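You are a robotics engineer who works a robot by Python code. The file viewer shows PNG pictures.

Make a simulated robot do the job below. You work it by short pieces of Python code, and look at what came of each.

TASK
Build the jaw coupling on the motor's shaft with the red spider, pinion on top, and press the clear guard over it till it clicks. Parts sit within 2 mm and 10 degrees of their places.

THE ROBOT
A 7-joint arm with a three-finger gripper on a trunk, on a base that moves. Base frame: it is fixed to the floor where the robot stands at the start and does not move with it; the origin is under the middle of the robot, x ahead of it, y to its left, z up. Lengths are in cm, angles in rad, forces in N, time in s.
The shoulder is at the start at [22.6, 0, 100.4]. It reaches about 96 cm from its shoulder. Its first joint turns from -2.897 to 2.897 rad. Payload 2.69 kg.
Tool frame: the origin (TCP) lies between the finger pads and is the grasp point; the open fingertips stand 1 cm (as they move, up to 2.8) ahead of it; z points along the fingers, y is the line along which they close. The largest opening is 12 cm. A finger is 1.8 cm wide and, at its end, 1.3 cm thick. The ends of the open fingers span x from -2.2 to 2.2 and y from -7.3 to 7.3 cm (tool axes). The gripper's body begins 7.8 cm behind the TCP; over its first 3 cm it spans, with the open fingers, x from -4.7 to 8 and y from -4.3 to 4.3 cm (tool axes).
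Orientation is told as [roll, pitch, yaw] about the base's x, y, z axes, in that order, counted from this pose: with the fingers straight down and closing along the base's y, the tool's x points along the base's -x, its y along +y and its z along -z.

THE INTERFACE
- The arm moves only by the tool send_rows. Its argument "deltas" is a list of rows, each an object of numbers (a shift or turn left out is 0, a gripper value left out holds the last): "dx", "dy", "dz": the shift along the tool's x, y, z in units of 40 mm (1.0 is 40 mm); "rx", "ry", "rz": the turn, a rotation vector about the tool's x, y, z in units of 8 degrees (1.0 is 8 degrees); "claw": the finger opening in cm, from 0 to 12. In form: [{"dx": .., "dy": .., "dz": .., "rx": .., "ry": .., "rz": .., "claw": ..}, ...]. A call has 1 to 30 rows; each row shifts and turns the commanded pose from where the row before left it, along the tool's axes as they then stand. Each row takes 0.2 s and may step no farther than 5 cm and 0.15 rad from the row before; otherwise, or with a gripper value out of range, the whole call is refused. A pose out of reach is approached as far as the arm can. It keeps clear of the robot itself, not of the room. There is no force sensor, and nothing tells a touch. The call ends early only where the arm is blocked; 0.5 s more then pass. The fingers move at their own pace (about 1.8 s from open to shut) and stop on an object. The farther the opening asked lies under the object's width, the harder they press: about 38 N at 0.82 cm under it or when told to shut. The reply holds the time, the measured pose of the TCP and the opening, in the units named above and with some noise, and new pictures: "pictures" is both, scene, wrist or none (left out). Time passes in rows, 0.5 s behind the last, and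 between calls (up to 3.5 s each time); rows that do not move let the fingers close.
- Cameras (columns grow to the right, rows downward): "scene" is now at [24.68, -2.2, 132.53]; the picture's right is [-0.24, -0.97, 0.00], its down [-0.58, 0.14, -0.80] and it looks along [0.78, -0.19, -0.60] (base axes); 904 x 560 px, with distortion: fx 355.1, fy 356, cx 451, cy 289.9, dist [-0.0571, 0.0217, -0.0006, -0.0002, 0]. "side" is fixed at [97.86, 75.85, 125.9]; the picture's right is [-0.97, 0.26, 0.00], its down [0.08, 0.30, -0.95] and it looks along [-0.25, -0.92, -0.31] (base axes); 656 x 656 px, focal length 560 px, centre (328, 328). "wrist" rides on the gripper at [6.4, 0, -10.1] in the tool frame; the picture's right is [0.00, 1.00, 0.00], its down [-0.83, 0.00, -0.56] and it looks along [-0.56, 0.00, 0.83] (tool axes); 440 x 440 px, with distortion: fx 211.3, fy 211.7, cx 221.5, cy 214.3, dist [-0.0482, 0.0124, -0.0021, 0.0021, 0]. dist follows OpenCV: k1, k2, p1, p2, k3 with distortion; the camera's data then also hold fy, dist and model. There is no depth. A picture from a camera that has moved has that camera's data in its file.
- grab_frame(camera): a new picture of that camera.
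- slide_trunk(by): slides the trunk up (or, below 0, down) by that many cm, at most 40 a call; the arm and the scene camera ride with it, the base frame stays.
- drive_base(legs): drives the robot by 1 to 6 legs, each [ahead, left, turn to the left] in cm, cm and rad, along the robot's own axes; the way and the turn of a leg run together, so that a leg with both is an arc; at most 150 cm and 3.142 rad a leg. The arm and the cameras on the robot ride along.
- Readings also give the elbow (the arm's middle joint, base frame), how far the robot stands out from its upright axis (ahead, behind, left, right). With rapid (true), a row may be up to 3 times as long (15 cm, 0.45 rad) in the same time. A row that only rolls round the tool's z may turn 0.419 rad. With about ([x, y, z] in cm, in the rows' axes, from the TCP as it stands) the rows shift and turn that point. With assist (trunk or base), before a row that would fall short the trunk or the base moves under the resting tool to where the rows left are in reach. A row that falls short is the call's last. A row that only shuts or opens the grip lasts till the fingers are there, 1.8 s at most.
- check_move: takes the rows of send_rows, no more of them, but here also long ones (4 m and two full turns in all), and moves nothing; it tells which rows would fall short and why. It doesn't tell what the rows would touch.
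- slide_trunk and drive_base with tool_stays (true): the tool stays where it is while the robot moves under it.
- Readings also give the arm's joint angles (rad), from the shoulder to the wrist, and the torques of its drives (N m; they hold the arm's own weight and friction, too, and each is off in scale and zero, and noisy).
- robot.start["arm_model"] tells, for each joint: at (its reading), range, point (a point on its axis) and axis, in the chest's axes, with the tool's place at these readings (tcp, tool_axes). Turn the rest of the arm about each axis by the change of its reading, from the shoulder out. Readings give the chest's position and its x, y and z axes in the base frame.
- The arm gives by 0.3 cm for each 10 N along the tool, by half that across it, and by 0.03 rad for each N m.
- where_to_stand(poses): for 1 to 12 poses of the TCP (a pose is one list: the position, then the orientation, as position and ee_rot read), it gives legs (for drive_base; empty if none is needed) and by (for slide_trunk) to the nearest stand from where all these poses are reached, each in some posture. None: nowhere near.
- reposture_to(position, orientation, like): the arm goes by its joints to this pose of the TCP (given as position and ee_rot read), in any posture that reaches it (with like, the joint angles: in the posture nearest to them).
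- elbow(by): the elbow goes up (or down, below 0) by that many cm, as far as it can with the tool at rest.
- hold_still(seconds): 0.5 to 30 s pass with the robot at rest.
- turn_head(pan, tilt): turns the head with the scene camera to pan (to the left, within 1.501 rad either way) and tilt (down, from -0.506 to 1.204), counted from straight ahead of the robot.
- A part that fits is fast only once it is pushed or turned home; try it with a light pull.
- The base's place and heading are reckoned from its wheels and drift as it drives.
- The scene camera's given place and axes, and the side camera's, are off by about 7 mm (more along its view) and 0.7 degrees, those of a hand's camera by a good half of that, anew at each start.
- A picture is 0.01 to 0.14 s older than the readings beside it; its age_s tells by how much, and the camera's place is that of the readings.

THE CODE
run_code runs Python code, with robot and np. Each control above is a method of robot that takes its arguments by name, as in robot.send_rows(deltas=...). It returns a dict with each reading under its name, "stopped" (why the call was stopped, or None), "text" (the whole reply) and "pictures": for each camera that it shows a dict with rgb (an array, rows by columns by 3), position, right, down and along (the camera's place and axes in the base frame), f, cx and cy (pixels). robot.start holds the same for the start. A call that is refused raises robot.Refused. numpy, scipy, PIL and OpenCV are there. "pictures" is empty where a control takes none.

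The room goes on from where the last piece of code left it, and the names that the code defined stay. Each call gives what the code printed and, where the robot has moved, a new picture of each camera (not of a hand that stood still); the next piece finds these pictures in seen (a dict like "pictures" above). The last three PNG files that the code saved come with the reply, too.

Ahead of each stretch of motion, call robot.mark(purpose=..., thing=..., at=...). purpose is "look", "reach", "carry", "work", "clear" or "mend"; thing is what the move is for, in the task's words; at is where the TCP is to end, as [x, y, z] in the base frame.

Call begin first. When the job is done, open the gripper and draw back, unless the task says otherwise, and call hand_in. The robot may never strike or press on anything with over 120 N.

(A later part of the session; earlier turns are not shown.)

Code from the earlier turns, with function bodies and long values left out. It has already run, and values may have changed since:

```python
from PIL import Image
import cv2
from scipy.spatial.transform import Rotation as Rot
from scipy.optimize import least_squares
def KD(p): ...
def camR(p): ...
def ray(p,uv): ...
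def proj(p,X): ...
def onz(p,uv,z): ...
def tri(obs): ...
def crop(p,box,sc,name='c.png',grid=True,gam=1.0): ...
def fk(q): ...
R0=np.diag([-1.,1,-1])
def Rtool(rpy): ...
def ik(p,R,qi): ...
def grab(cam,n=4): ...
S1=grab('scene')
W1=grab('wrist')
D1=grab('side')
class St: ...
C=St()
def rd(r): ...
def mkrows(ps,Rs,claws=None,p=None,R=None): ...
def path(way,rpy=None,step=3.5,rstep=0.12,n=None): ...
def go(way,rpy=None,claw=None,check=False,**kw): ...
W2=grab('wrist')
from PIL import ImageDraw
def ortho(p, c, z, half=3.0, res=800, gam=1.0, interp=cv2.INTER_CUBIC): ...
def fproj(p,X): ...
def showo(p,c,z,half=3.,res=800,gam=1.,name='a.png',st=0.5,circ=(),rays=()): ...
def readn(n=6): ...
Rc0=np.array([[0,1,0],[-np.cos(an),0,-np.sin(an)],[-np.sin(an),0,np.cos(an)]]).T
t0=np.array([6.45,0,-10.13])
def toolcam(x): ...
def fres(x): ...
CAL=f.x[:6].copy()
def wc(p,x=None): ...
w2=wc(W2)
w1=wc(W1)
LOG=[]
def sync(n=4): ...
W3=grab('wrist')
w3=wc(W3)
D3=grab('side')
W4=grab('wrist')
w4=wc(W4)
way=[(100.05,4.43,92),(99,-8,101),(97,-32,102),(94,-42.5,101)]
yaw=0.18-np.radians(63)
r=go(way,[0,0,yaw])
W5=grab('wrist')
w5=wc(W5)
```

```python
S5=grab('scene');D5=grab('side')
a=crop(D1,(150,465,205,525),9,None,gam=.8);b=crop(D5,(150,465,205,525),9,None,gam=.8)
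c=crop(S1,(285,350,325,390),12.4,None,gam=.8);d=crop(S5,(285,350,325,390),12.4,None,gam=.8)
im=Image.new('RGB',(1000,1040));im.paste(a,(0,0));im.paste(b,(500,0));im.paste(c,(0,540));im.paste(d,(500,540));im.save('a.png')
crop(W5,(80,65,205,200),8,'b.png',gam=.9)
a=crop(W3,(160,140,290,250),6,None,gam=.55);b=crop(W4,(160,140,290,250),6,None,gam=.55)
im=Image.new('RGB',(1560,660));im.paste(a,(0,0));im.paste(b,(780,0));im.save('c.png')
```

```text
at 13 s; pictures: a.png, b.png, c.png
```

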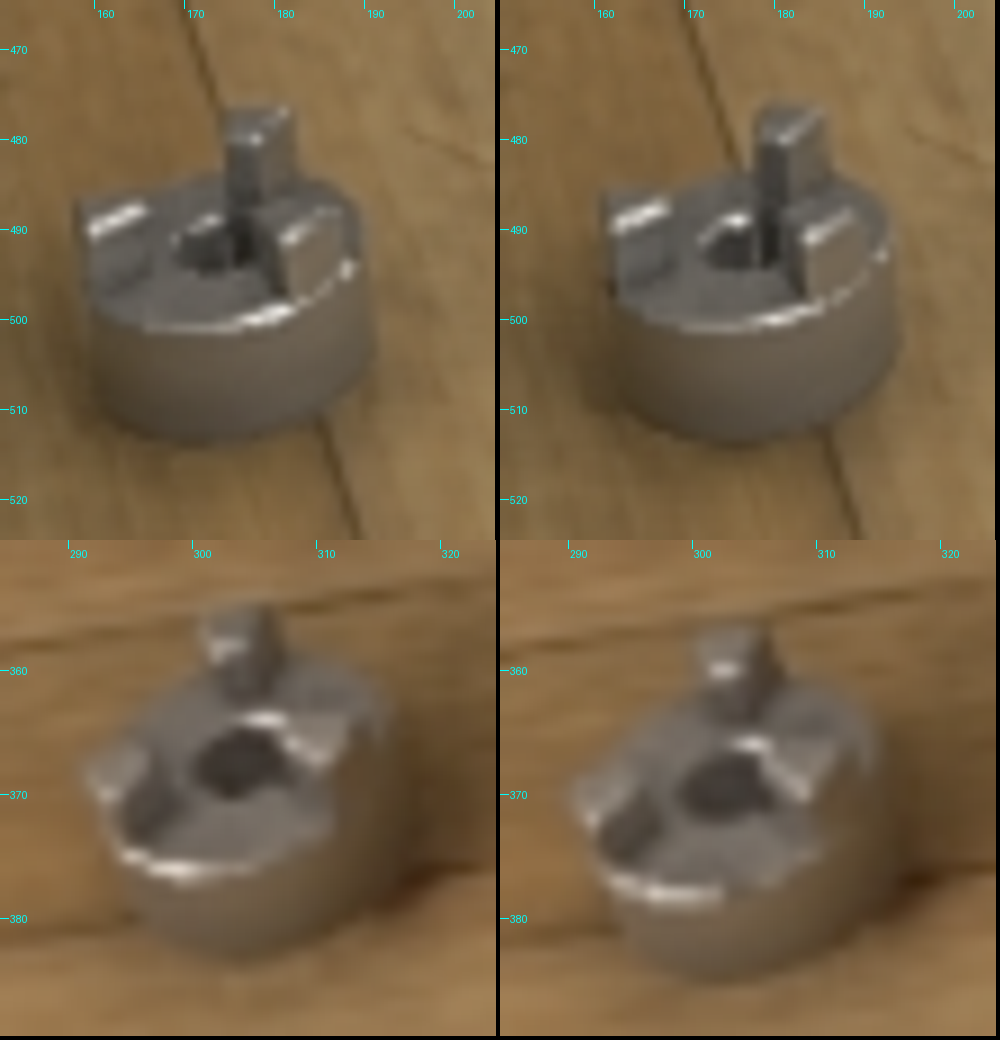

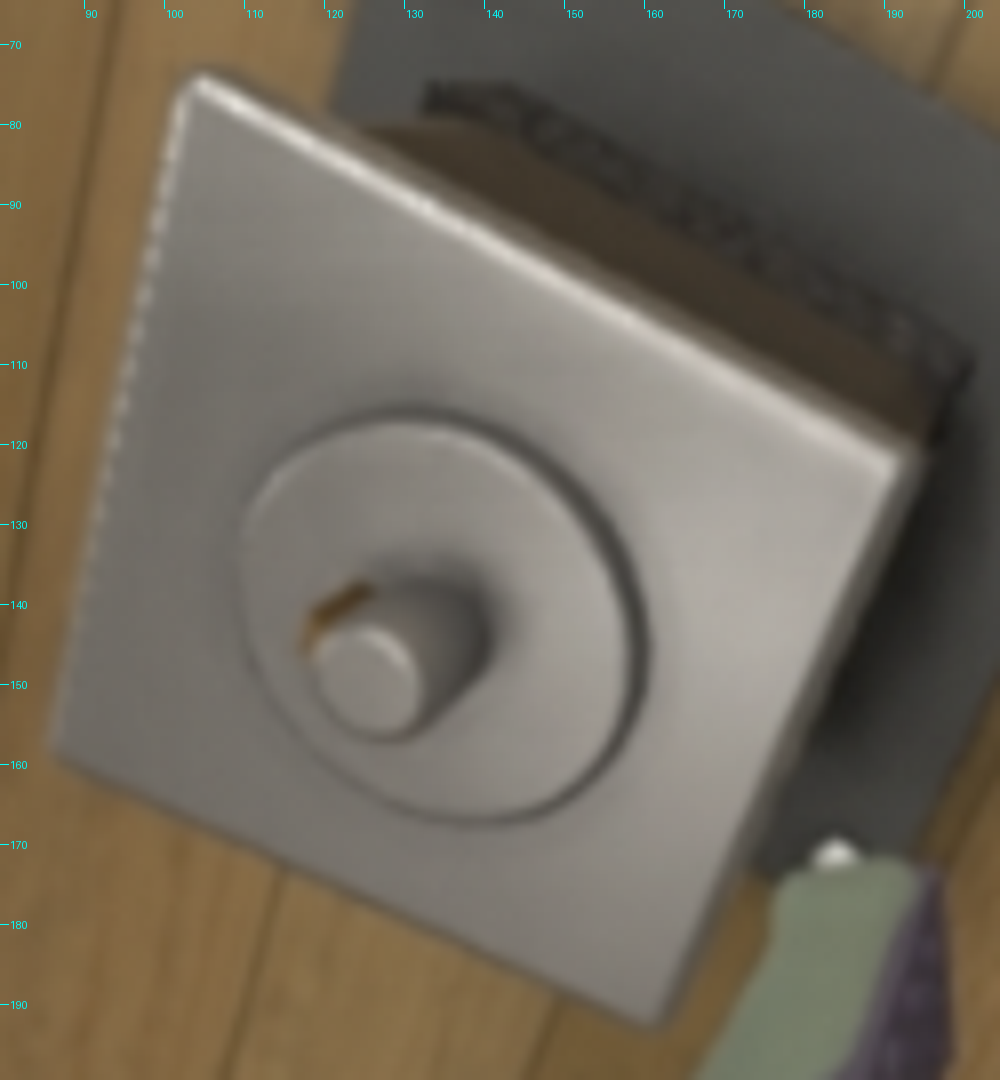

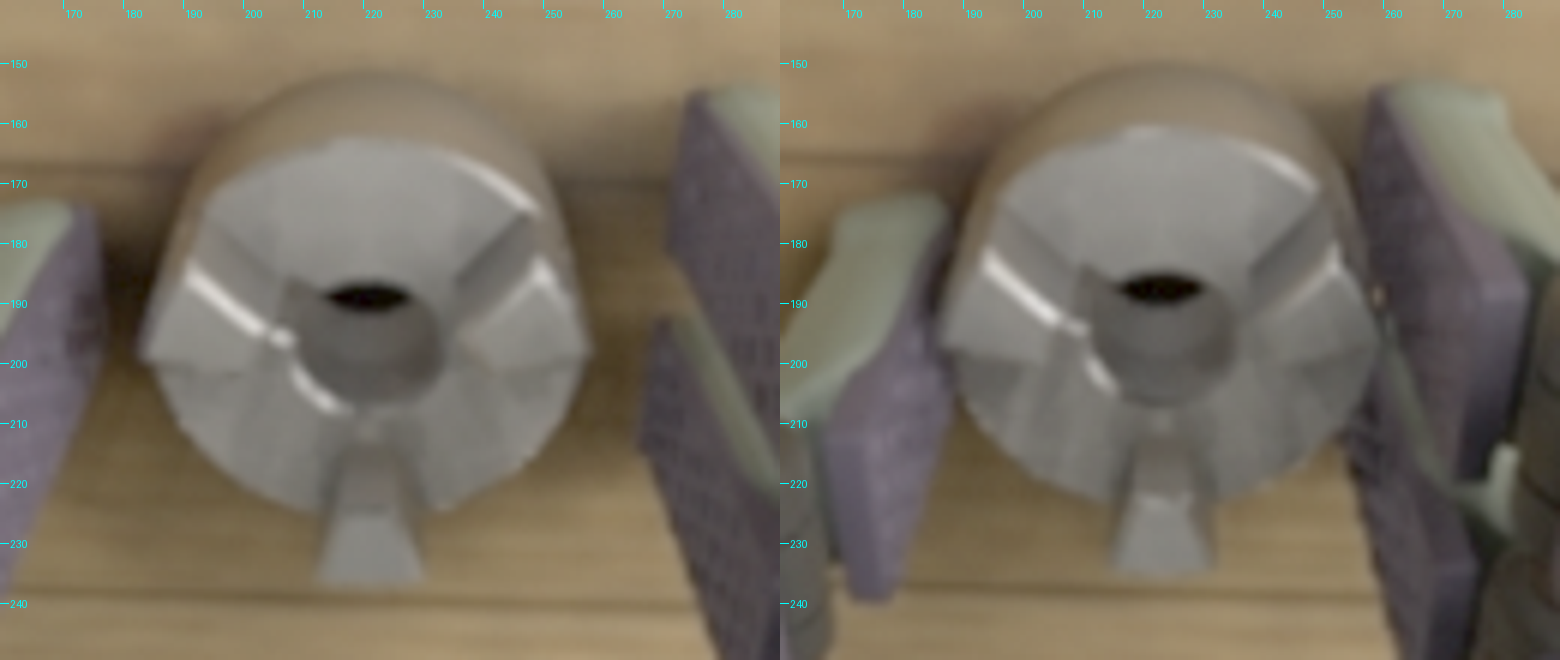

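```python
tc=toolcam(CAL)
def ovl(W,box,sc,polys,name,gam=.6,cam=None):
    im=crop(W,box,sc,None,gam=gam);d=ImageDraw.Draw(im)
    for P,col in polys:
        uv=fproj(cam,np.array(P,float));xy=[((u-box[0]+.5)*sc,(v-box[1]+.5)*sc) for u,v in uv]
        d.line(xy,fill=col)
    if name: im.save(name)
    return im
def pads(op,zt,L=4.3):
    o=[]
    for x0,x1,sg in((-.9,.9,-1),(.4,2.2,1),(-2.2,-.4,1)):
        y=sg*op/2;o.append(([(x0,y,zt),(x1,y,zt),(x1,y,zt-L),(x0,y,zt-L),(x0,y,zt)],(0,255,0)))
    return o
def circle(c,r,z,n=60): 
    a=np.linspace(0,2*np.pi,n);return np.stack([c[0]+r*np.cos(a),c[1]+r*np.sin(a),np.full(n,z)],1)
a=ovl(W4,(150,140,300,275),5,pads(4.32,2.78)+[(circle((0.1,0),2.2,1.3),(255,255,0)),(circle((0.1,0),2.2,3.3),(255,255,0))],None,cam=tc)
b=ovl(W5,(150,140,300,275),5,pads(3.27,2.78),None,cam=tc)
im=Image.new('RGB',(1500,675));im.paste(a,(0,0));im.paste(b,(750,0));im.save('a.png')
# motor
print('plate corners',[tri([(w5,a),(S5,b)]) for a,b in (((104,75),(599,405)),((86,158.5),(650,394)),((162,192.5),(617.5,352)))])
print('side',[tri([(w5,a),(D5,b)]) for a,b in (((104,75),(253,320.5)),((191.5,122.5),(216,324.5)))])
for z in (89,89.5,90,90.5):
    P=np.array([onz(w5,uv,z) for uv in((104,74.5),(85.7,158.3),(161.5,193),(192.5,122.3))]);print(z,P.mean(0),np.linalg.norm(P-np.roll(P,1,0),axis=1))
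showo(w5,(87.5,-47.5),90,half=7,name='b.png',st=1)
```

```text
plate corners [(array([ 82.648, -42.806,  91.748]), [0.02, 0.02]), (array([ 83.766, -50.435,  91.851]), [0.16, 0.16]), (array([ 91.281, -48.801,  92.418]), [0.16, 0.16])]
side [(array([ 82.408, -43.367,  89.583]), [0.54, 0.54]), (array([ 90.567, -42.093,  89.501]), [0.54, 0.54])]
89 [ 86.514 -47.163  89.   ] [8.624 8.724 8.78  8.839]
89.5 [ 86.592 -46.935  89.5  ] [8.427 8.525 8.58  8.637]
90 [ 86.671 -46.708  90.   ] [8.23  8.326 8.38  8.436]
90.5 [ 86.749 -46.48   90.5  ] [8.033 8.127 8.179 8.234]
at 13 s; pictures: a.png, b.png
```

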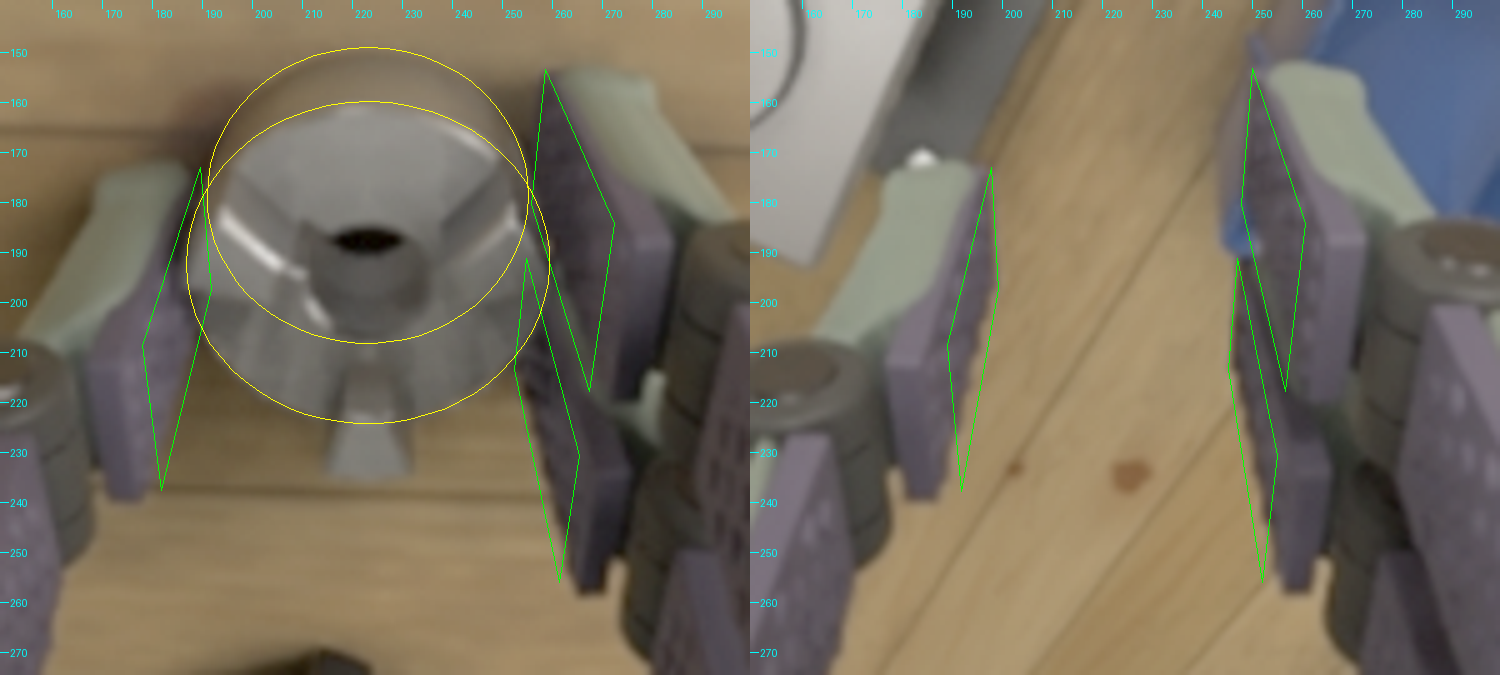

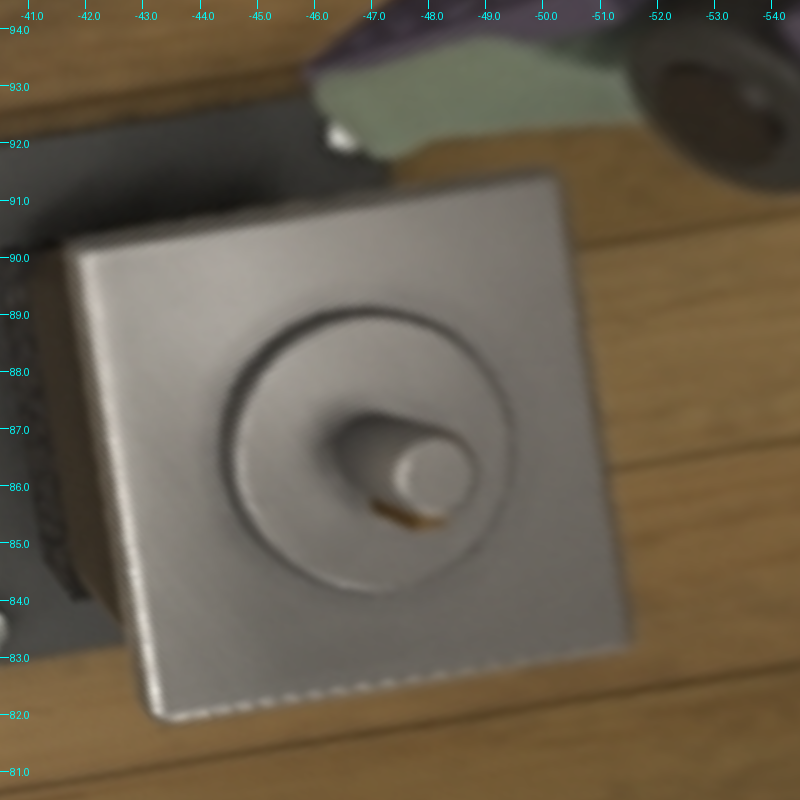

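```python
A_=onz(D5,(173.5+2.9,492-.2),79.8)-onz(D1,(173.5,492),79.8);B_=onz(S5,(304.3-1.2,367.3+2.1),79.8)-onz(S1,(304.3,367.3),79.8);print(A_,B_,onz(w3,(221,197),79.8))
def go(way,rpy=None,claw=None,check=False,settle=1,**kw):
    ps,Rs=path(way,rpy,**kw)
    ps+= [ps[-1]]*settle; Rs+=[Rs[-1]]*settle
    rows=mkrows(ps,Rs,[claw]+[None]*(len(ps)-1))
    if check: print(len(rows),robot.check_move(deltas=rows)['text']); return
    r=robot.send_rows(deltas=rows); C.p,C.R=ps[-1].copy(),Rs[-1].copy(); rd(r); print(' cmd',C.p,'err',C.mp-C.p); return r
def look(n=4):
    W=grab('wrist',n);w=wc(W);LOG.append((W,C.r,C.p.copy(),C.R.copy()))
    print(' cam-derived',w['pt'],Rot.from_matrix(w['Rt']@R0).as_euler('xyz'),'off',w['pt']-C.p);return W,w
robot.mark(purpose="mend",thing="lower hub that slipped out of the grip",at=[99.6,4.5,83.5])
r=go([(96,-25,101),(99.6,4.3,96),(99.6,4.3,83.5)],[0,0,0.15],claw=6.2)
W6,w6=look()
showo(w6,(99.6,4.5),79.8,circ=(0.75,2.2),rays=(8.5,128.5,248.5),gam=.7)
```

```text
[-0.395  0.057  0.   ] [-0.46   0.108 -0.   ] [100.017   4.36   79.8  ]
t 18.0 pos [99.51, 4.77, 83.46] rot [-0.003, -0.001, 0.149] open 6.2 stopped None 
 q [0.557, 1.763, -1.569, 1.689, 1.758, -1.553, 1.164] tau [0.1, 18.06, 11.05, -1.72, 0.08, 0.0, -0.04] elbow [86.86, -29.41, 107.23] chest [43.03, -21.46, 100.38]
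 cmd [99.6  4.3 83.5] err [-0.09  0.47 -0.04]
 cam-derived [99.615  4.617 83.659] [-0.005 -0.001  0.155] off [0.015 0.317 0.159]
at 18 s; pictures: scene, wrist, side, a.png
```

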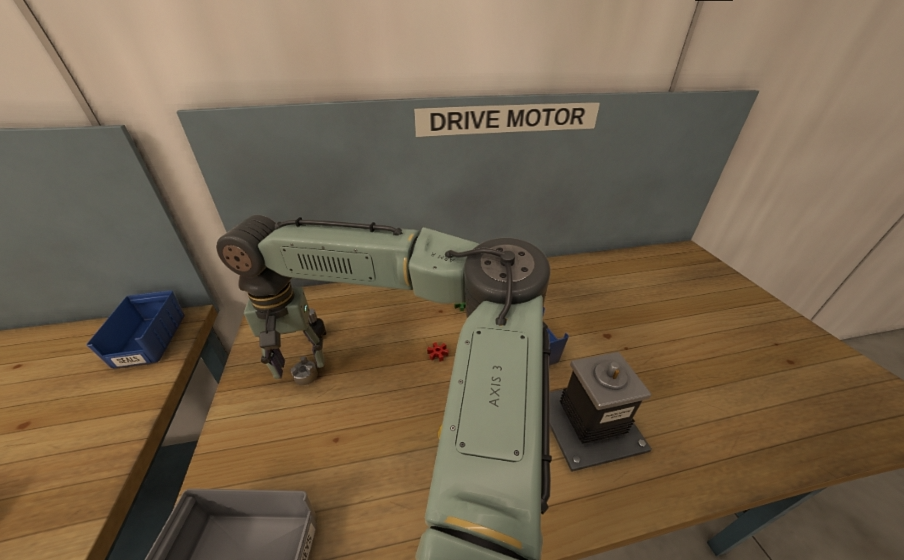

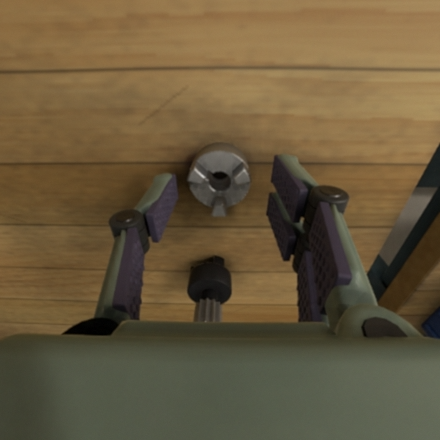

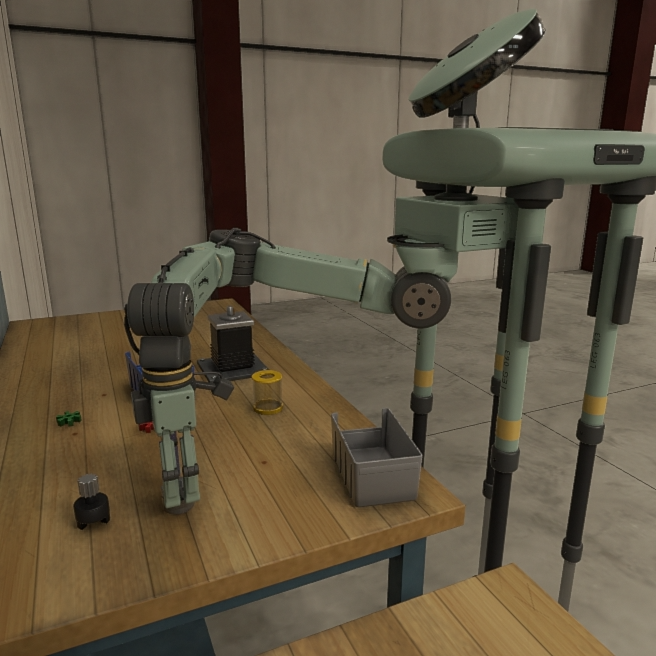

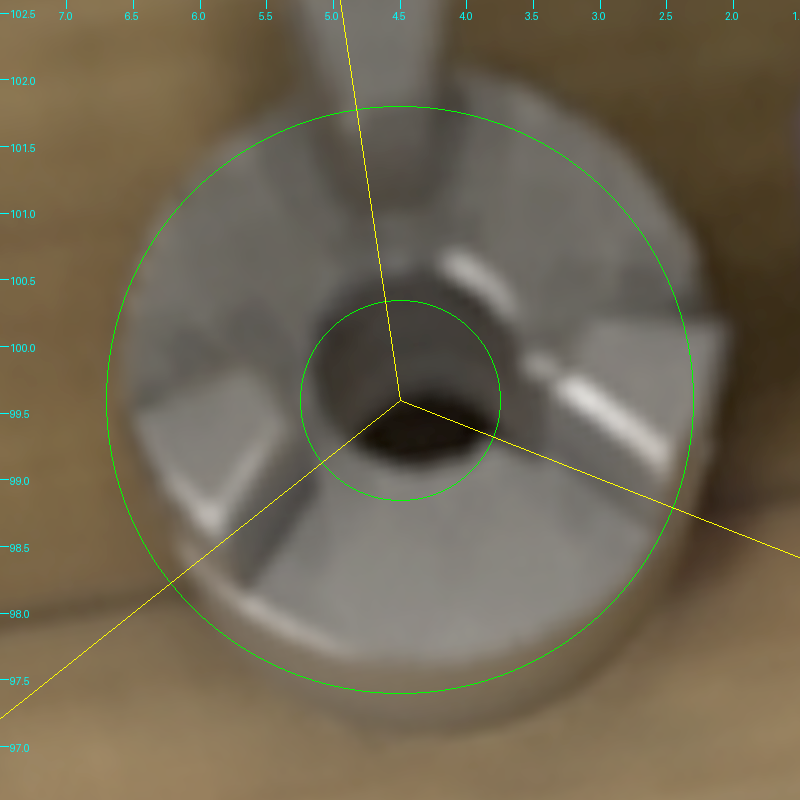

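```python
from scipy import ndimage as ndi
def gray(p): return p['rgb'].astype(float)@np.array([.3,.55,.15])
def woodmask(p):
    c=ndi.gaussian_filter(p['rgb'].astype(float),(1,1,0));r_,g_,b_=c[...,0],c[...,1],c[...,2]
    m=(r_>1.15*g_)&(r_<1.6*g_)&(g_>1.25*b_)&(g_<2.6*b_)&(r_>45)
    return ndi.binary_erosion(m,iterations=4)
th0=0.16
def prof(p,z,th):
    n=np.array([np.cos(th),np.sin(th)]);t=np.array([-n[1],n[0]])
    d=np.arange(62,130,.04);tt=np.arange(-90,0,.25)
    X=d[:,None,None]*n+tt[None,:,None]*t;X=np.concatenate([X,np.full(X.shape[:2]+(1,),z)],-1).reshape(-1,3)
    uv=fproj(p,X);Xc=(X-p['position'])@camR(p);ok=(Xc[:,2]>1)&(np.hypot(Xc[:,0],Xc[:,1])<1.5*Xc[:,2])
    g=gray(p);g=g/ndi.gaussian_filter(g,3)
    I=ndi.map_coordinates(g,uv.T[::-1],order=1,cval=1);M=ndi.map_coordinates(woodmask(p).astype(float),uv.T[::-1],order=0,cval=0)*ok
    I=I.reshape(len(d),-1);M=M.reshape(len(d),-1)
    return d,(I*M).sum(1)/np.maximum(M.sum(1),1)+(M.sum(1)<20)*1.0
from scipy.signal import find_peaks
for nm,p in dict(w1=w1,w2=w2,w3=w3,w5=w5,w6=w6).items():
    best=max(np.arange(.13,.2,.002),key=lambda th:np.sum(np.minimum(prof(p,78,th)[1]-1,0)**2))
    d,I=prof(p,78,best);pk,_=find_peaks(-I,height=-0.975,distance=40);print(nm,round(best,3),d[pk],np.round(I[pk],2))
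```

```text
w1 0.16 [ 62.12  67.88  74.    80.2   86.28  92.44  98.68 104.72 110.84 117.36 123.32] [0.97 0.86 0.89 0.9  0.91 0.9  0.88 0.93 0.95 0.94 0.96]
w2 0.16 [ 92.4   98.52 104.6  110.76 116.96 123.04] [0.84 0.84 0.85 0.89 0.9  0.92]
w3 0.158 [ 92.24  98.36 104.44 110.6  116.8 ] [0.86 0.83 0.85 0.88 0.9 ]
w5 0.16 [ 67.56  73.68  79.88  85.96  92.12  98.32 104.4  110.6  116.92 122.96] [0.87 0.89 0.89 0.89 0.88 0.92 0.91 0.92 0.91 0.92]
w6 0.158 [ 92.44  98.56 104.68 110.84 117.08 123.16] [0.85 0.84 0.85 0.89 0.91 0.92]
at 18 s; pictures: none, as the robot has not moved
```

```python
DK=np.array([67.8,73.9,80.05,86.2,92.35,98.5,104.6,110.75,117.0,123.1])
def seampts(p,z=77.9,th=.16,win=0.7,DKs=DK):
    n=np.array([np.cos(th),np.sin(th),0]);t=np.array([-n[1],n[0],0])
    g=gray(p);g=ndi.gaussian_filter(g,.6)/ndi.gaussian_filter(g,3);M=woodmask(p);out=[];H,Wd=g.shape
    dd=np.linspace(-win,win,57)
    for k,d in enumerate(DKs):
        for tt in np.arange(-100,-1,2.):
            X=(d+dd)[:,None,None]*n+(tt+np.linspace(-.9,.9,9))[None,:,None]*t+np.array([0,0,z]);X=X.reshape(-1,3)
            Xc=(X-p['position'])@camR(p)
            if (Xc[:,2]<1).any() or (np.hypot(Xc[:,0],Xc[:,1])>1.5*Xc[:,2]).any(): continue
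            uv=fproj(p,X)
            if uv.min()<4 or uv[:,0].max()>Wd-5 or uv[:,1].max()>H-5: continue
            if ndi.map_coordinates(M.astype(float),uv.T[::-1],order=0).min()<1: continue
            I=ndi.map_coordinates(g,uv.T[::-1],order=3,prefilter=False).reshape(57,9).mean(1);i=I.argmin()
            if i<5 or i>51 or I[i]>0.96: continue
            c=np.polyfit(dd[i-3:i+4],I[i-3:i+4],2);x=-c[1]/2/c[0]
            if abs(x-dd[i])>.1: continue
            out.append((k,*fproj(p,(d+x)*n+tt*t+np.array([0,0,z]))[0]))
    return np.array(out)
def undist(p,uv):
    K,D=KD(p);n=cv2.undistortPointsIter(np.array(uv,float).reshape(-1,1,2),K,D,None,None,(3,50,1e-9))[:,0];return np.c_[n,np.ones(len(n))]
def posed(W,cal,dx):
    Rt=camR(W)@Rc0.T; pt=np.array(W['position'])-Rt@t0+dx[:3];Rt=Rot.from_rotvec(dx[3:]).as_matrix()@Rt
    q=dict(W);R=Rt@Rot.from_rotvec(cal[3:6]).as_matrix()@Rc0
    q['position']=pt+Rt@(t0+cal[:3]);q['right'],q['down'],q['along']=R.T;q['Rt']=Rt;q['pt']=pt;return q
VW={'1':W1,'2':W2,'3':W3,'4':W4,'5':W5,'6':W6}
SP={k:seampts(wc(W)) for k,W in VW.items()};print({k:len(v) for k,v in SP.items()})
SN={k:undist(VW[k],v[:,1:]) for k,v in SP.items()}
def ba(keys,extra=None,nx=0,x0e=None):
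    def res(x):
        cal=x[:6];z,th=x[8],x[9];dk=x[10:20];n=np.array([np.cos(th),np.sin(th),0]);o=[fres(x[:8])];cams={}
        for i,k in enumerate(keys):
            dx=x[20+6*i:26+6*i];p=posed(VW[k],cal,dx);cams[k]=p;o.append(dx/np.array([.07]*3+[.002]*3))
            if len(SP[k])==0: continue
            D=SN[k]@camR(p).T;s_=(z-p['position'][2])/D[:,2];X=p['position']+D*s_[:,None]
            m=np.cross(np.array([-n[1],n[0],0]),X-p['position']);m/=np.linalg.norm(m,axis=1)[:,None]
            e=(X@n-dk[SP[k][:,0].astype(int)])*np.abs(m@n)/s_*211
            o.append(np.tanh(e/1.0)*1.0/0.5)
        o.append((dk-DK)/2)
        if extra: o.append(extra(cams,x[20+6*len(keys):],z))
        res.cams=cams
        return np.concatenate(o)
    x0=np.r_[CAL,2.44,1,77.9,.16,DK,np.zeros(6*len(keys)),x0e if x0e is not None else []]
    f=least_squares(res,x0,x_scale='jac');res(f.x);sd=np.sqrt(np.diag(np.linalg.inv(f.jac.T@f.jac)))
    print('cal',f.x[:8],'\n sd',sd[:8],'\n z',f.x[8],sd[8],'th',f.x[9],'rms',np.sqrt(np.mean(f.fun**2)),np.diff(f.x[10:20]))
    for i,k in enumerate(keys): print(k,f.x[20+6*i:26+6*i],res.cams[k]['pt'])
    return f,res.cams,sd
f,cams,sd=ba(list(VW))
```

```text
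{'1': 129, '2': 70, '3': 31, '4': 29, '5': 120, '6': 46}
cal [-0.211 -0.007  0.099  0.007  0.004  0.     2.452  0.989] 
 sd [0.027 0.024 0.1   0.001 0.002 0.002 0.106 0.095] 
 z 77.84401609221175 0.12162172602519092 th 0.15624354676821695 rms 0.3926186719268308 [6.153 6.248 6.06  6.203 6.172 6.113 6.181 6.28  6.019]
1 [-0.03  -0.005  0.019  0.     0.    -0.001] [ 74.503   3.376 109.228]
2 [-0.042 -0.007  0.025 -0.    -0.    -0.001] [101.244   4.34   87.197]
3 [ 0.099  0.016 -0.014 -0.001 -0.     0.   ] [99.953  4.472 81.285]
4 [ 0.013  0.002  0.035  0.     0.    -0.001] [100.016   4.598  81.329]
5 [ 0.052  0.008 -0.044  0.    -0.001  0.001] [ 93.907 -42.11  100.857]
6 [-0.092 -0.015 -0.021 -0.     0.    -0.   ] [99.523  4.603 83.639]
at 18 s; pictures: none, as the robot has not moved
```

```python
CAL=f.x[:6].copy();ZT=f.x[8]
uvh=fproj(w6,np.array([99.87,4.37,79.8]))[0];hc=onz(cams['6'],uvh,ZT+2);print(hc)
d=np.r_[hc[:2],80.9]-cams['6']['pt'];print(d)
robot.mark(purpose="mend",thing="lower hub that slipped out of the grip",at=[float(hc[0]),float(hc[1]),80.9])
r=go([C.p+d],n=3,settle=0)
r=robot.send_rows(deltas=[dict(claw=0),{}]);rd(r)
W7,w7=look()
robot.mark(purpose="carry",thing="lower hub onto the motor's shaft",at=[float(hc[0]),float(hc[1]),84])
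r=go([C.p+[0,0,3]],n=5,settle=0)
W8,w8=look()
a=crop(W7,(160,140,290,250),6,None,gam=.55);b=crop(W8,(160,140,290,250),6,None,gam=.55)
im=Image.new('RGB',(1560,660));im.paste(a,(0,0));im.paste(b,(780,0));im.save('c.png')
```

```text
[99.724  4.351 79.844]
[ 0.201 -0.251 -2.739]
t 19.2 pos [99.81, 4.26, 80.78] rot [-0.001, 0.0, 0.149] open 6.2 stopped None 
 q [0.565, 1.731, -1.611, 1.703, 1.723, -1.513, 1.166] tau [-0.19, 18.38, 11.16, -1.44, 0.1, -0.07, 0.1] elbow [87.15, -29.5, 106.09] chest [43.03, -21.46, 100.36]
 cmd [99.801  4.049 80.761] err [0.009 0.211 0.019]
t 20.6 pos [99.64, 4.3, 80.9] rot [0.0, 0.0, 0.151] open 4.31 stopped None 
 q [0.567, 1.731, -1.607, 1.705, 1.724, -1.513, 1.166] tau [0.46, 17.27, 10.14, -0.86, -0.01, 0.05, 0.06] elbow [87.45, -29.56, 105.73] chest [43.01, -21.47, 100.36]
 cam-derived [99.668  4.375 80.87 ] [0.001 0.002 0.153] off [-0.133  0.327  0.109]
t 21.9 pos [99.81, 4.29, 83.7] rot [0.0, -0.002, 0.151] open 4.31 stopped None 
 q [0.569, 1.759, -1.562, 1.691, 1.758, -1.555, 1.155] tau [-0.11, 18.49, 11.25, -1.71, 0.13, -0.03, 0.04] elbow [86.86, -29.59, 107.07] chest [43.02, -21.46, 100.36]
 cmd [99.801  4.049 83.761] err [ 0.009  0.241 -0.061]
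 cam-derived [99.792  4.39  83.689] [-0.    -0.003  0.155] off [-0.01   0.342 -0.072]
at 22 s; pictures: scene, wrist, side, c.png
```

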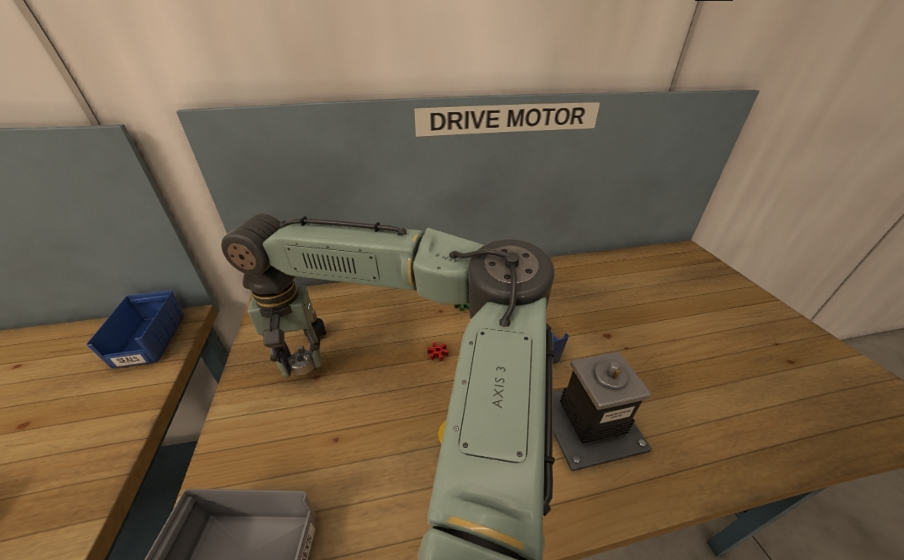

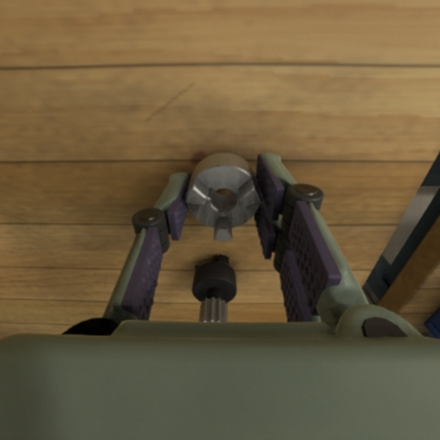

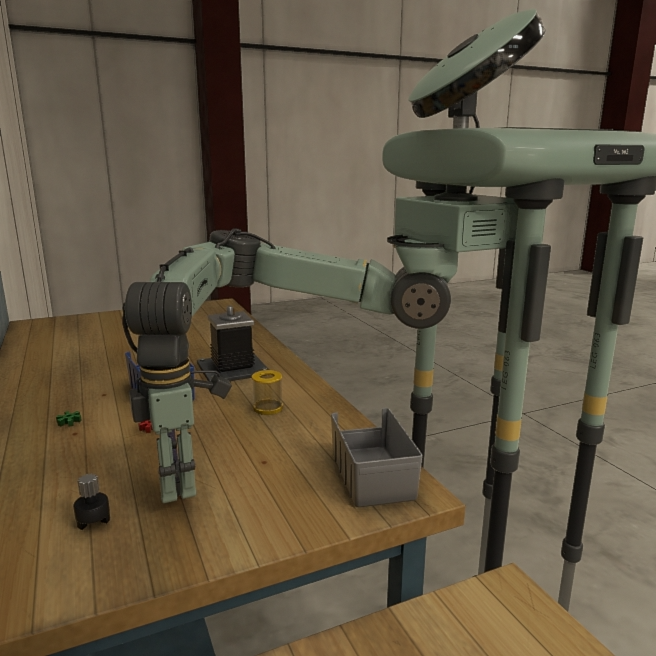

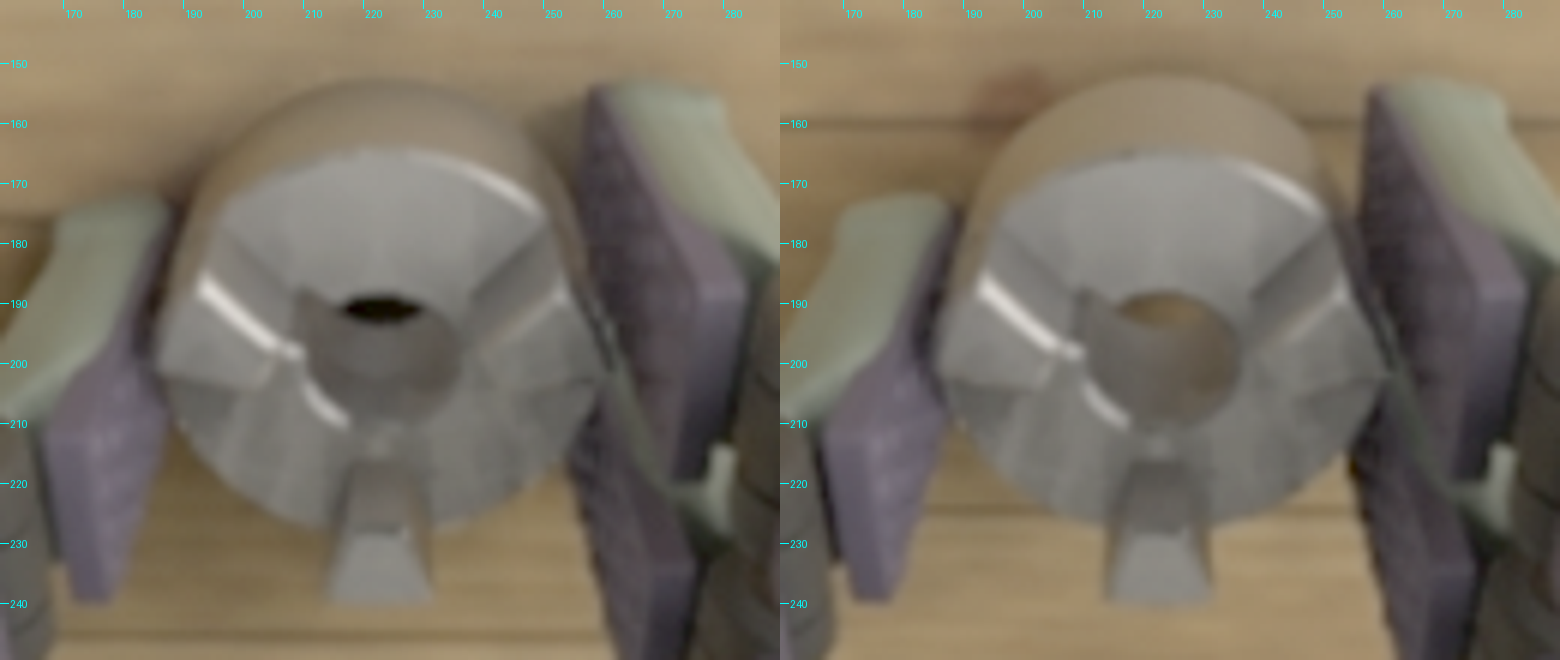

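```python
tc=toolcam(CAL)
def hubpoly(c,ztop,ang,sg=1,R=2.2,rb=.75,H=2.0,hj=1.2,ri=1.2,ha=13):
    o=[(circle(c,R,ztop),(0,255,0)),(circle(c,rb,ztop),(0,255,0)),(circle(c,R,ztop-sg*H),(255,255,0)),(circle(c,rb,ztop-sg*H),(255,255,0))]
    for k in range(3):
        a=np.radians(ang+120*k+np.array([-ha,0,ha,ha,-ha,-ha]));rr=np.array([R,R,R,ri,ri,R])
        for z,col in((ztop,(0,255,255)),(ztop+sg*hj,(255,0,255))):
            o.append((np.stack([c[0]+rr*np.cos(a),c[1]+rr*np.sin(a),np.full(6,z)],1),col))
    return o
ovl(W8,(175,142,272,248),9,hubpoly((0,0.03),1.05,180,sg=-1),'a.png',cam=tc,gam=.55)
p5=cams['5']
for z in (78.5,79,79.3):
    B=np.array([onz(p5,uv,z) for uv in((136,52.5),(219,102),(184,171))]);print(z,(B[0]+B[2])/2,np.linalg.norm(B[0]-B[1]),np.linalg.norm(B[2]-B[1]))
for z in (89,89.5,90,90.5):
    P=np.array([onz(p5,uv,z) for uv in((103,74.5),(85.7,158.3),(161.5,193),(192.5,122.3))]);print(z,P.mean(0),np.linalg.norm(P-np.roll(P,1,0),axis=1))
print(fproj(D5,np.array([p5['pt']+p5['Rt']@np.array(a) for a in((2.2,2.9,2.78),(-2.2,2.9,2.78),(.9,-1.63,2.78),(.9,-2.9,2.78))])))
for z in (89,89.5,90): print(z,fproj(D5,np.array([onz(p5,uv,z) for uv in((103,74.5),(192.5,122.3))])).ravel())
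crop(D5,(165,270,265,340),10,'b.png')
```

```text
78.5 [ 86.531 -46.591  78.5  ] 11.789314731209679 11.5556049703274
79 [ 86.585 -46.446  79.   ] 11.607304255192423 11.377202645063418
79.3 [ 86.618 -46.359  79.3  ] 11.498097969582062 11.270161249905026
89 [ 86.496 -47.085  89.   ] [8.704 8.661 8.768 8.806]
89.5 [ 86.577 -46.859  89.5  ] [8.505 8.463 8.567 8.605]
90 [ 86.659 -46.633  90.   ] [8.306 8.265 8.367 8.403]
90.5 [ 86.74  -46.407  90.5  ] [8.107 8.068 8.167 8.202]
[[196.139 290.961]
 [182.217 287.867]
 [208.813 285.97 ]
 [213.363 284.872]]
89 [259.153 321.521 220.854 326.514]
89.5 [258.294 319.63  220.767 324.466]
90 [257.429 317.728 220.68  322.409]
at 22 s; pictures: a.png, b.png
```

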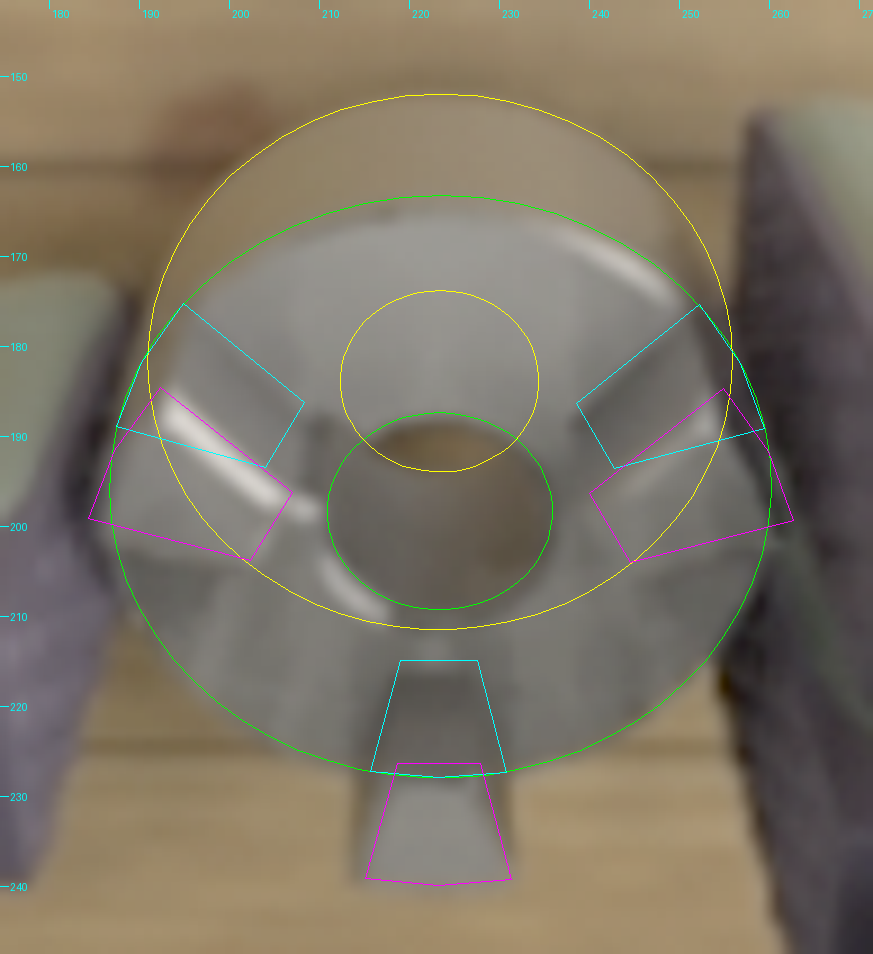

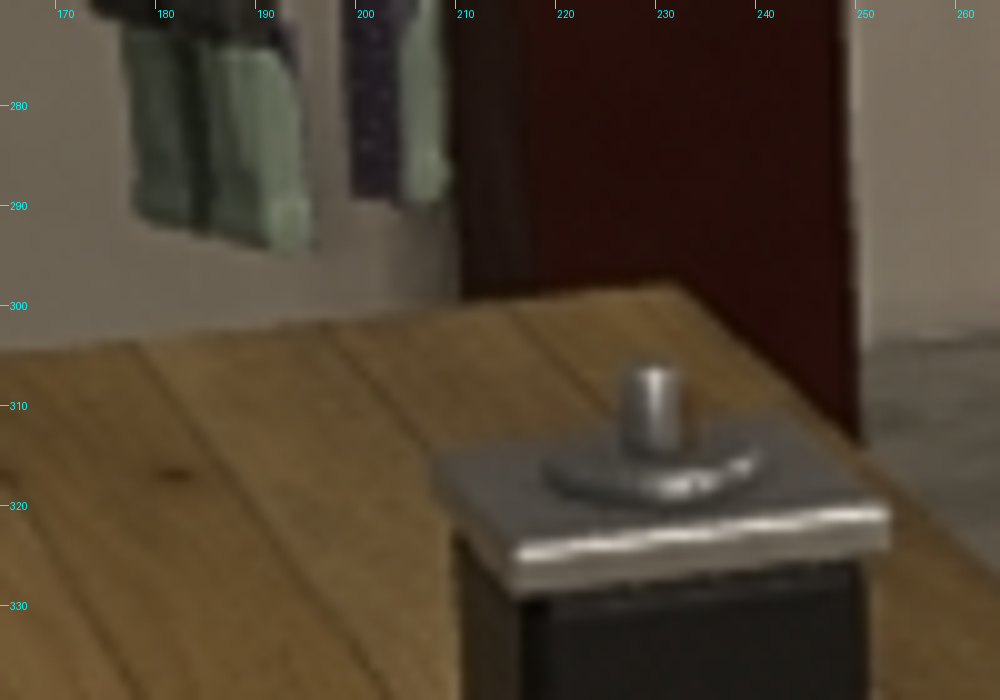

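```python
robot.mark(purpose="carry",thing="lower hub onto the motor's shaft",at=[86.7,-46.5,97.7])
way=[(99.8,4.0,92),(97,-12,101),(88,-43,102),(86.8,-46.85,99.5),(86.8,-46.85,97.7)]
r=go(way,[0,0,-0.888],step=3)
W9,w9=look();D9=grab('side');S9=grab('scene')
crop(W9,(140,95,310,265),6,'a.png',gam=.7)
crop(D9,(190,265,275,335),12,'b.png',gam=.8)
```

```text
t 27.8 pos [86.94, -46.61, 97.53] rot [0.003, 0.002, -0.889] open 4.31 stopped None 
 q [1.862, 1.876, -1.243, 1.881, 1.97, -1.773, 1.185] tau [0.49, 14.79, 10.55, -3.09, 0.01, 0.04, 0.02] elbow [52.38, -53.76, 112.27] chest [43.06, -21.41, 100.61]
 cmd [ 86.8  -46.85  97.7 ] err [ 0.14  0.24 -0.17]
 cam-derived [ 87.004 -46.522  97.449] [ 0.002  0.002 -0.884] off [ 0.204  0.328 -0.251]
at 28 s; pictures: scene, wrist, side, a.png, b.png
```

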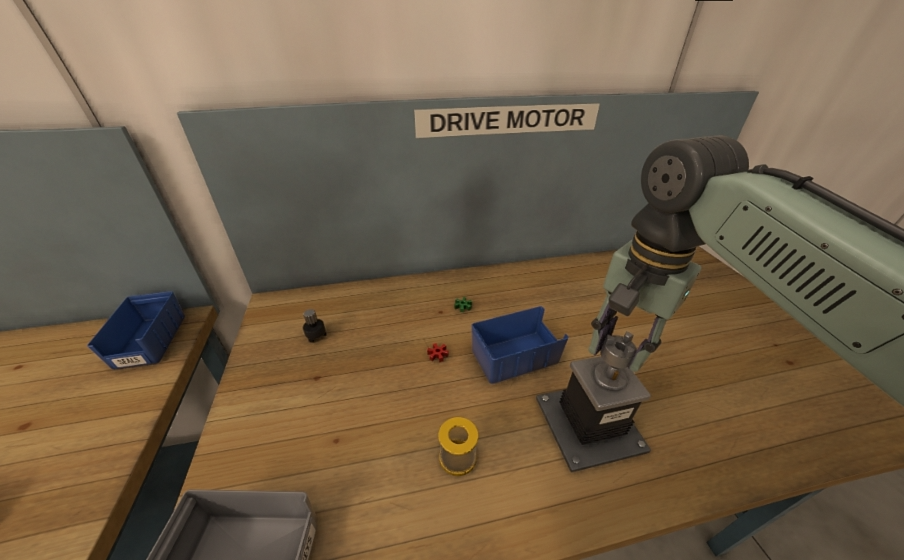

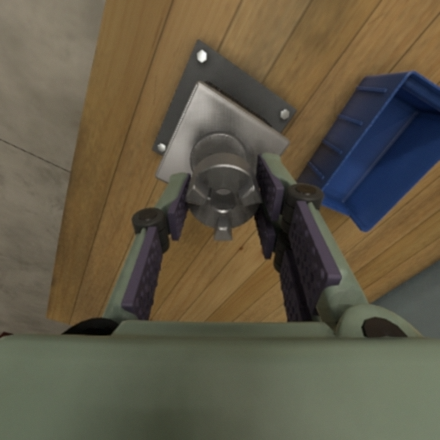

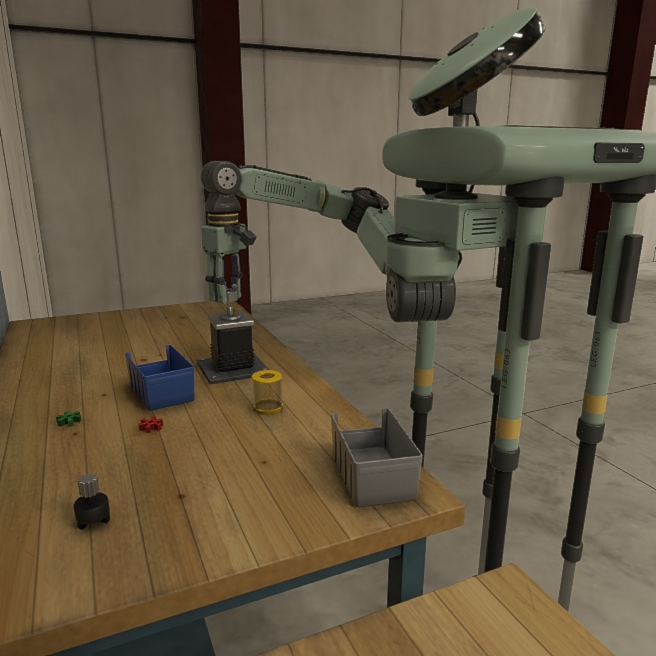

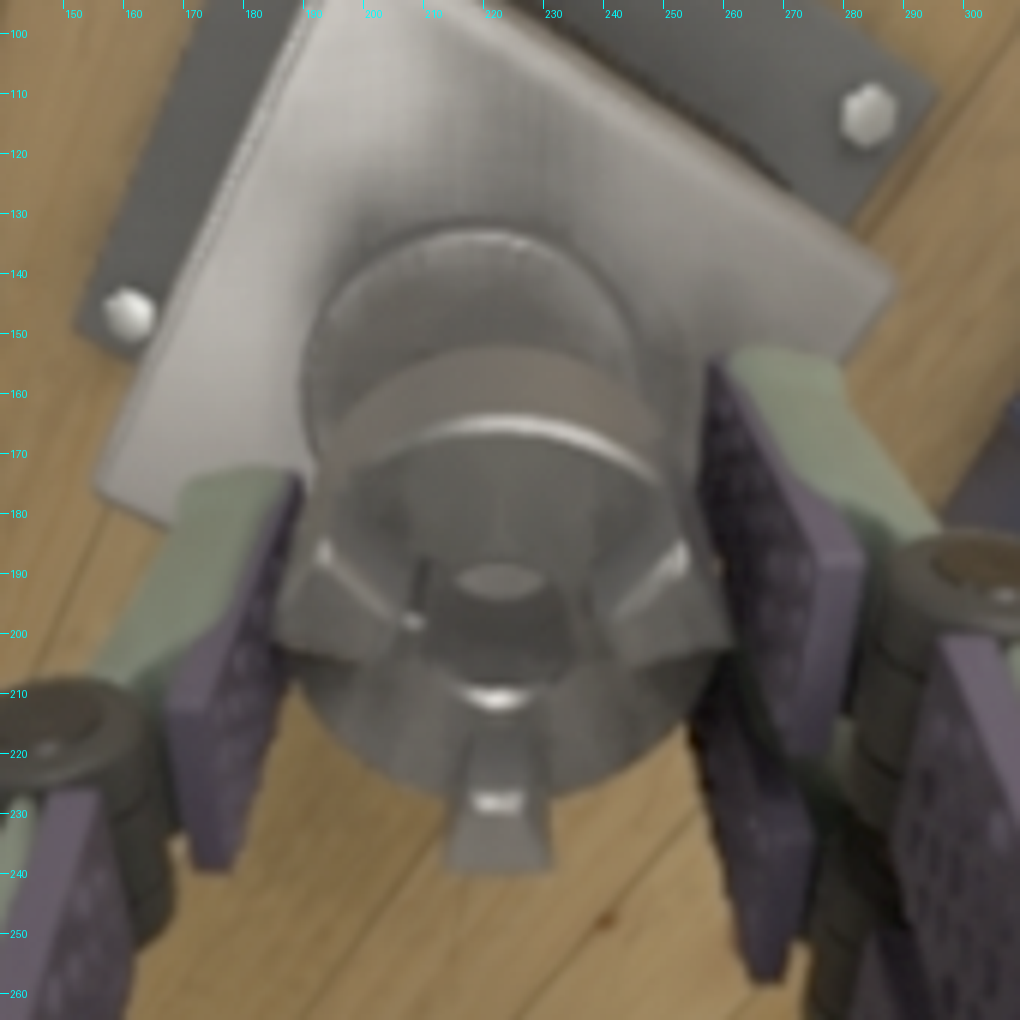

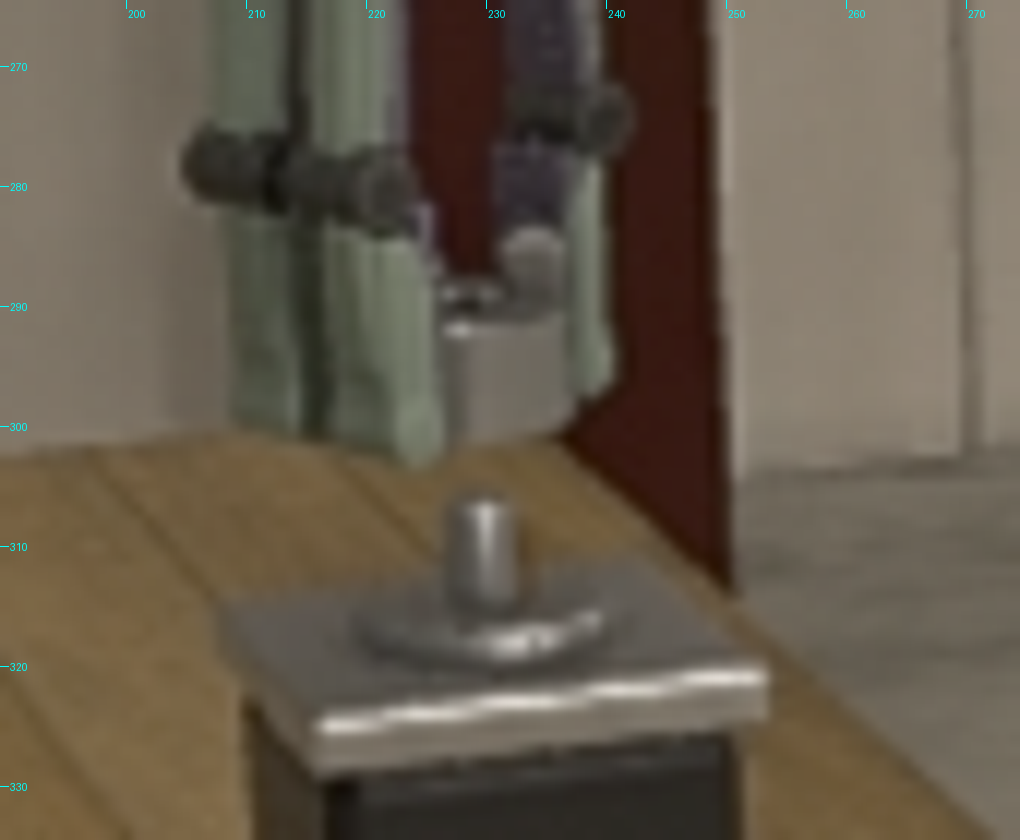

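```python
VW.update({'7':W7,'8':W8,'9':W9})
for k in '789': SP[k]=seampts(wc(VW[k]));SN[k]=undist(VW[k],SP[k][:,1:])
f,cams,sd=ba(list(VW));CAL=f.x[:6].copy()
a=showo(cams['5'],(86.7,-46.5),90.3,half=6,name=None,st=1,circ=(2.45,),gam=.8);b=showo(cams['9'],(86.7,-46.5),90.3,half=6,name=None,st=1,circ=(2.45,),gam=.8)
im=Image.new('RGB',(1600,800));im.paste(a,(0,0));im.paste(b,(800,0));im.save('a.png')
a=showo(cams['5'],(90,-46.5),77.85,half=20,name=None,st=5,gam=.8);b=showo(cams['9'],(90,-46.5),77.85,half=20,name=None,st=5,gam=.8)
im=Image.new('RGB',(1600,800));im.paste(a,(0,0));im.paste(b,(800,0));im.save('b.png')
```

```text
cal [-0.211  0.003  0.099  0.007  0.004  0.001  2.453  0.989] 
 sd [0.025 0.021 0.1   0.001 0.001 0.001 0.106 0.095] 
 z 77.81321533294279 0.11665006580260072 th 0.15496971516290725 rms 0.37147355223748096 [6.154 6.246 6.074 6.204 6.181 6.123 6.191 6.285 6.02 ]
1 [-0.036 -0.006  0.021  0.001 -0.    -0.001] [ 74.498   3.375 109.23 ]
2 [-0.024 -0.004  0.025 -0.     0.    -0.001] [101.262   4.343  87.197]
3 [ 0.113  0.018 -0.021 -0.001 -0.     0.   ] [99.967  4.474 81.277]
4 [ 0.028  0.004  0.027  0.     0.    -0.001] [100.031   4.6    81.322]
5 [ 0.007  0.001 -0.04   0.    -0.001  0.001] [ 93.861 -42.117 100.861]
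6 [-0.078 -0.012 -0.024  0.     0.001 -0.   ] [99.537  4.605 83.635]
7 [-0.036 -0.006  0.043 -0.001 -0.001  0.   ] [99.632  4.369 80.913]
8 [-0.034 -0.005 -0.057  0.     0.001 -0.001] [99.757  4.385 83.631]
9 [ 0.06   0.009  0.027  0.    -0.     0.   ] [ 87.064 -46.513  97.476]
at 28 s; pictures: a.png, b.png
```

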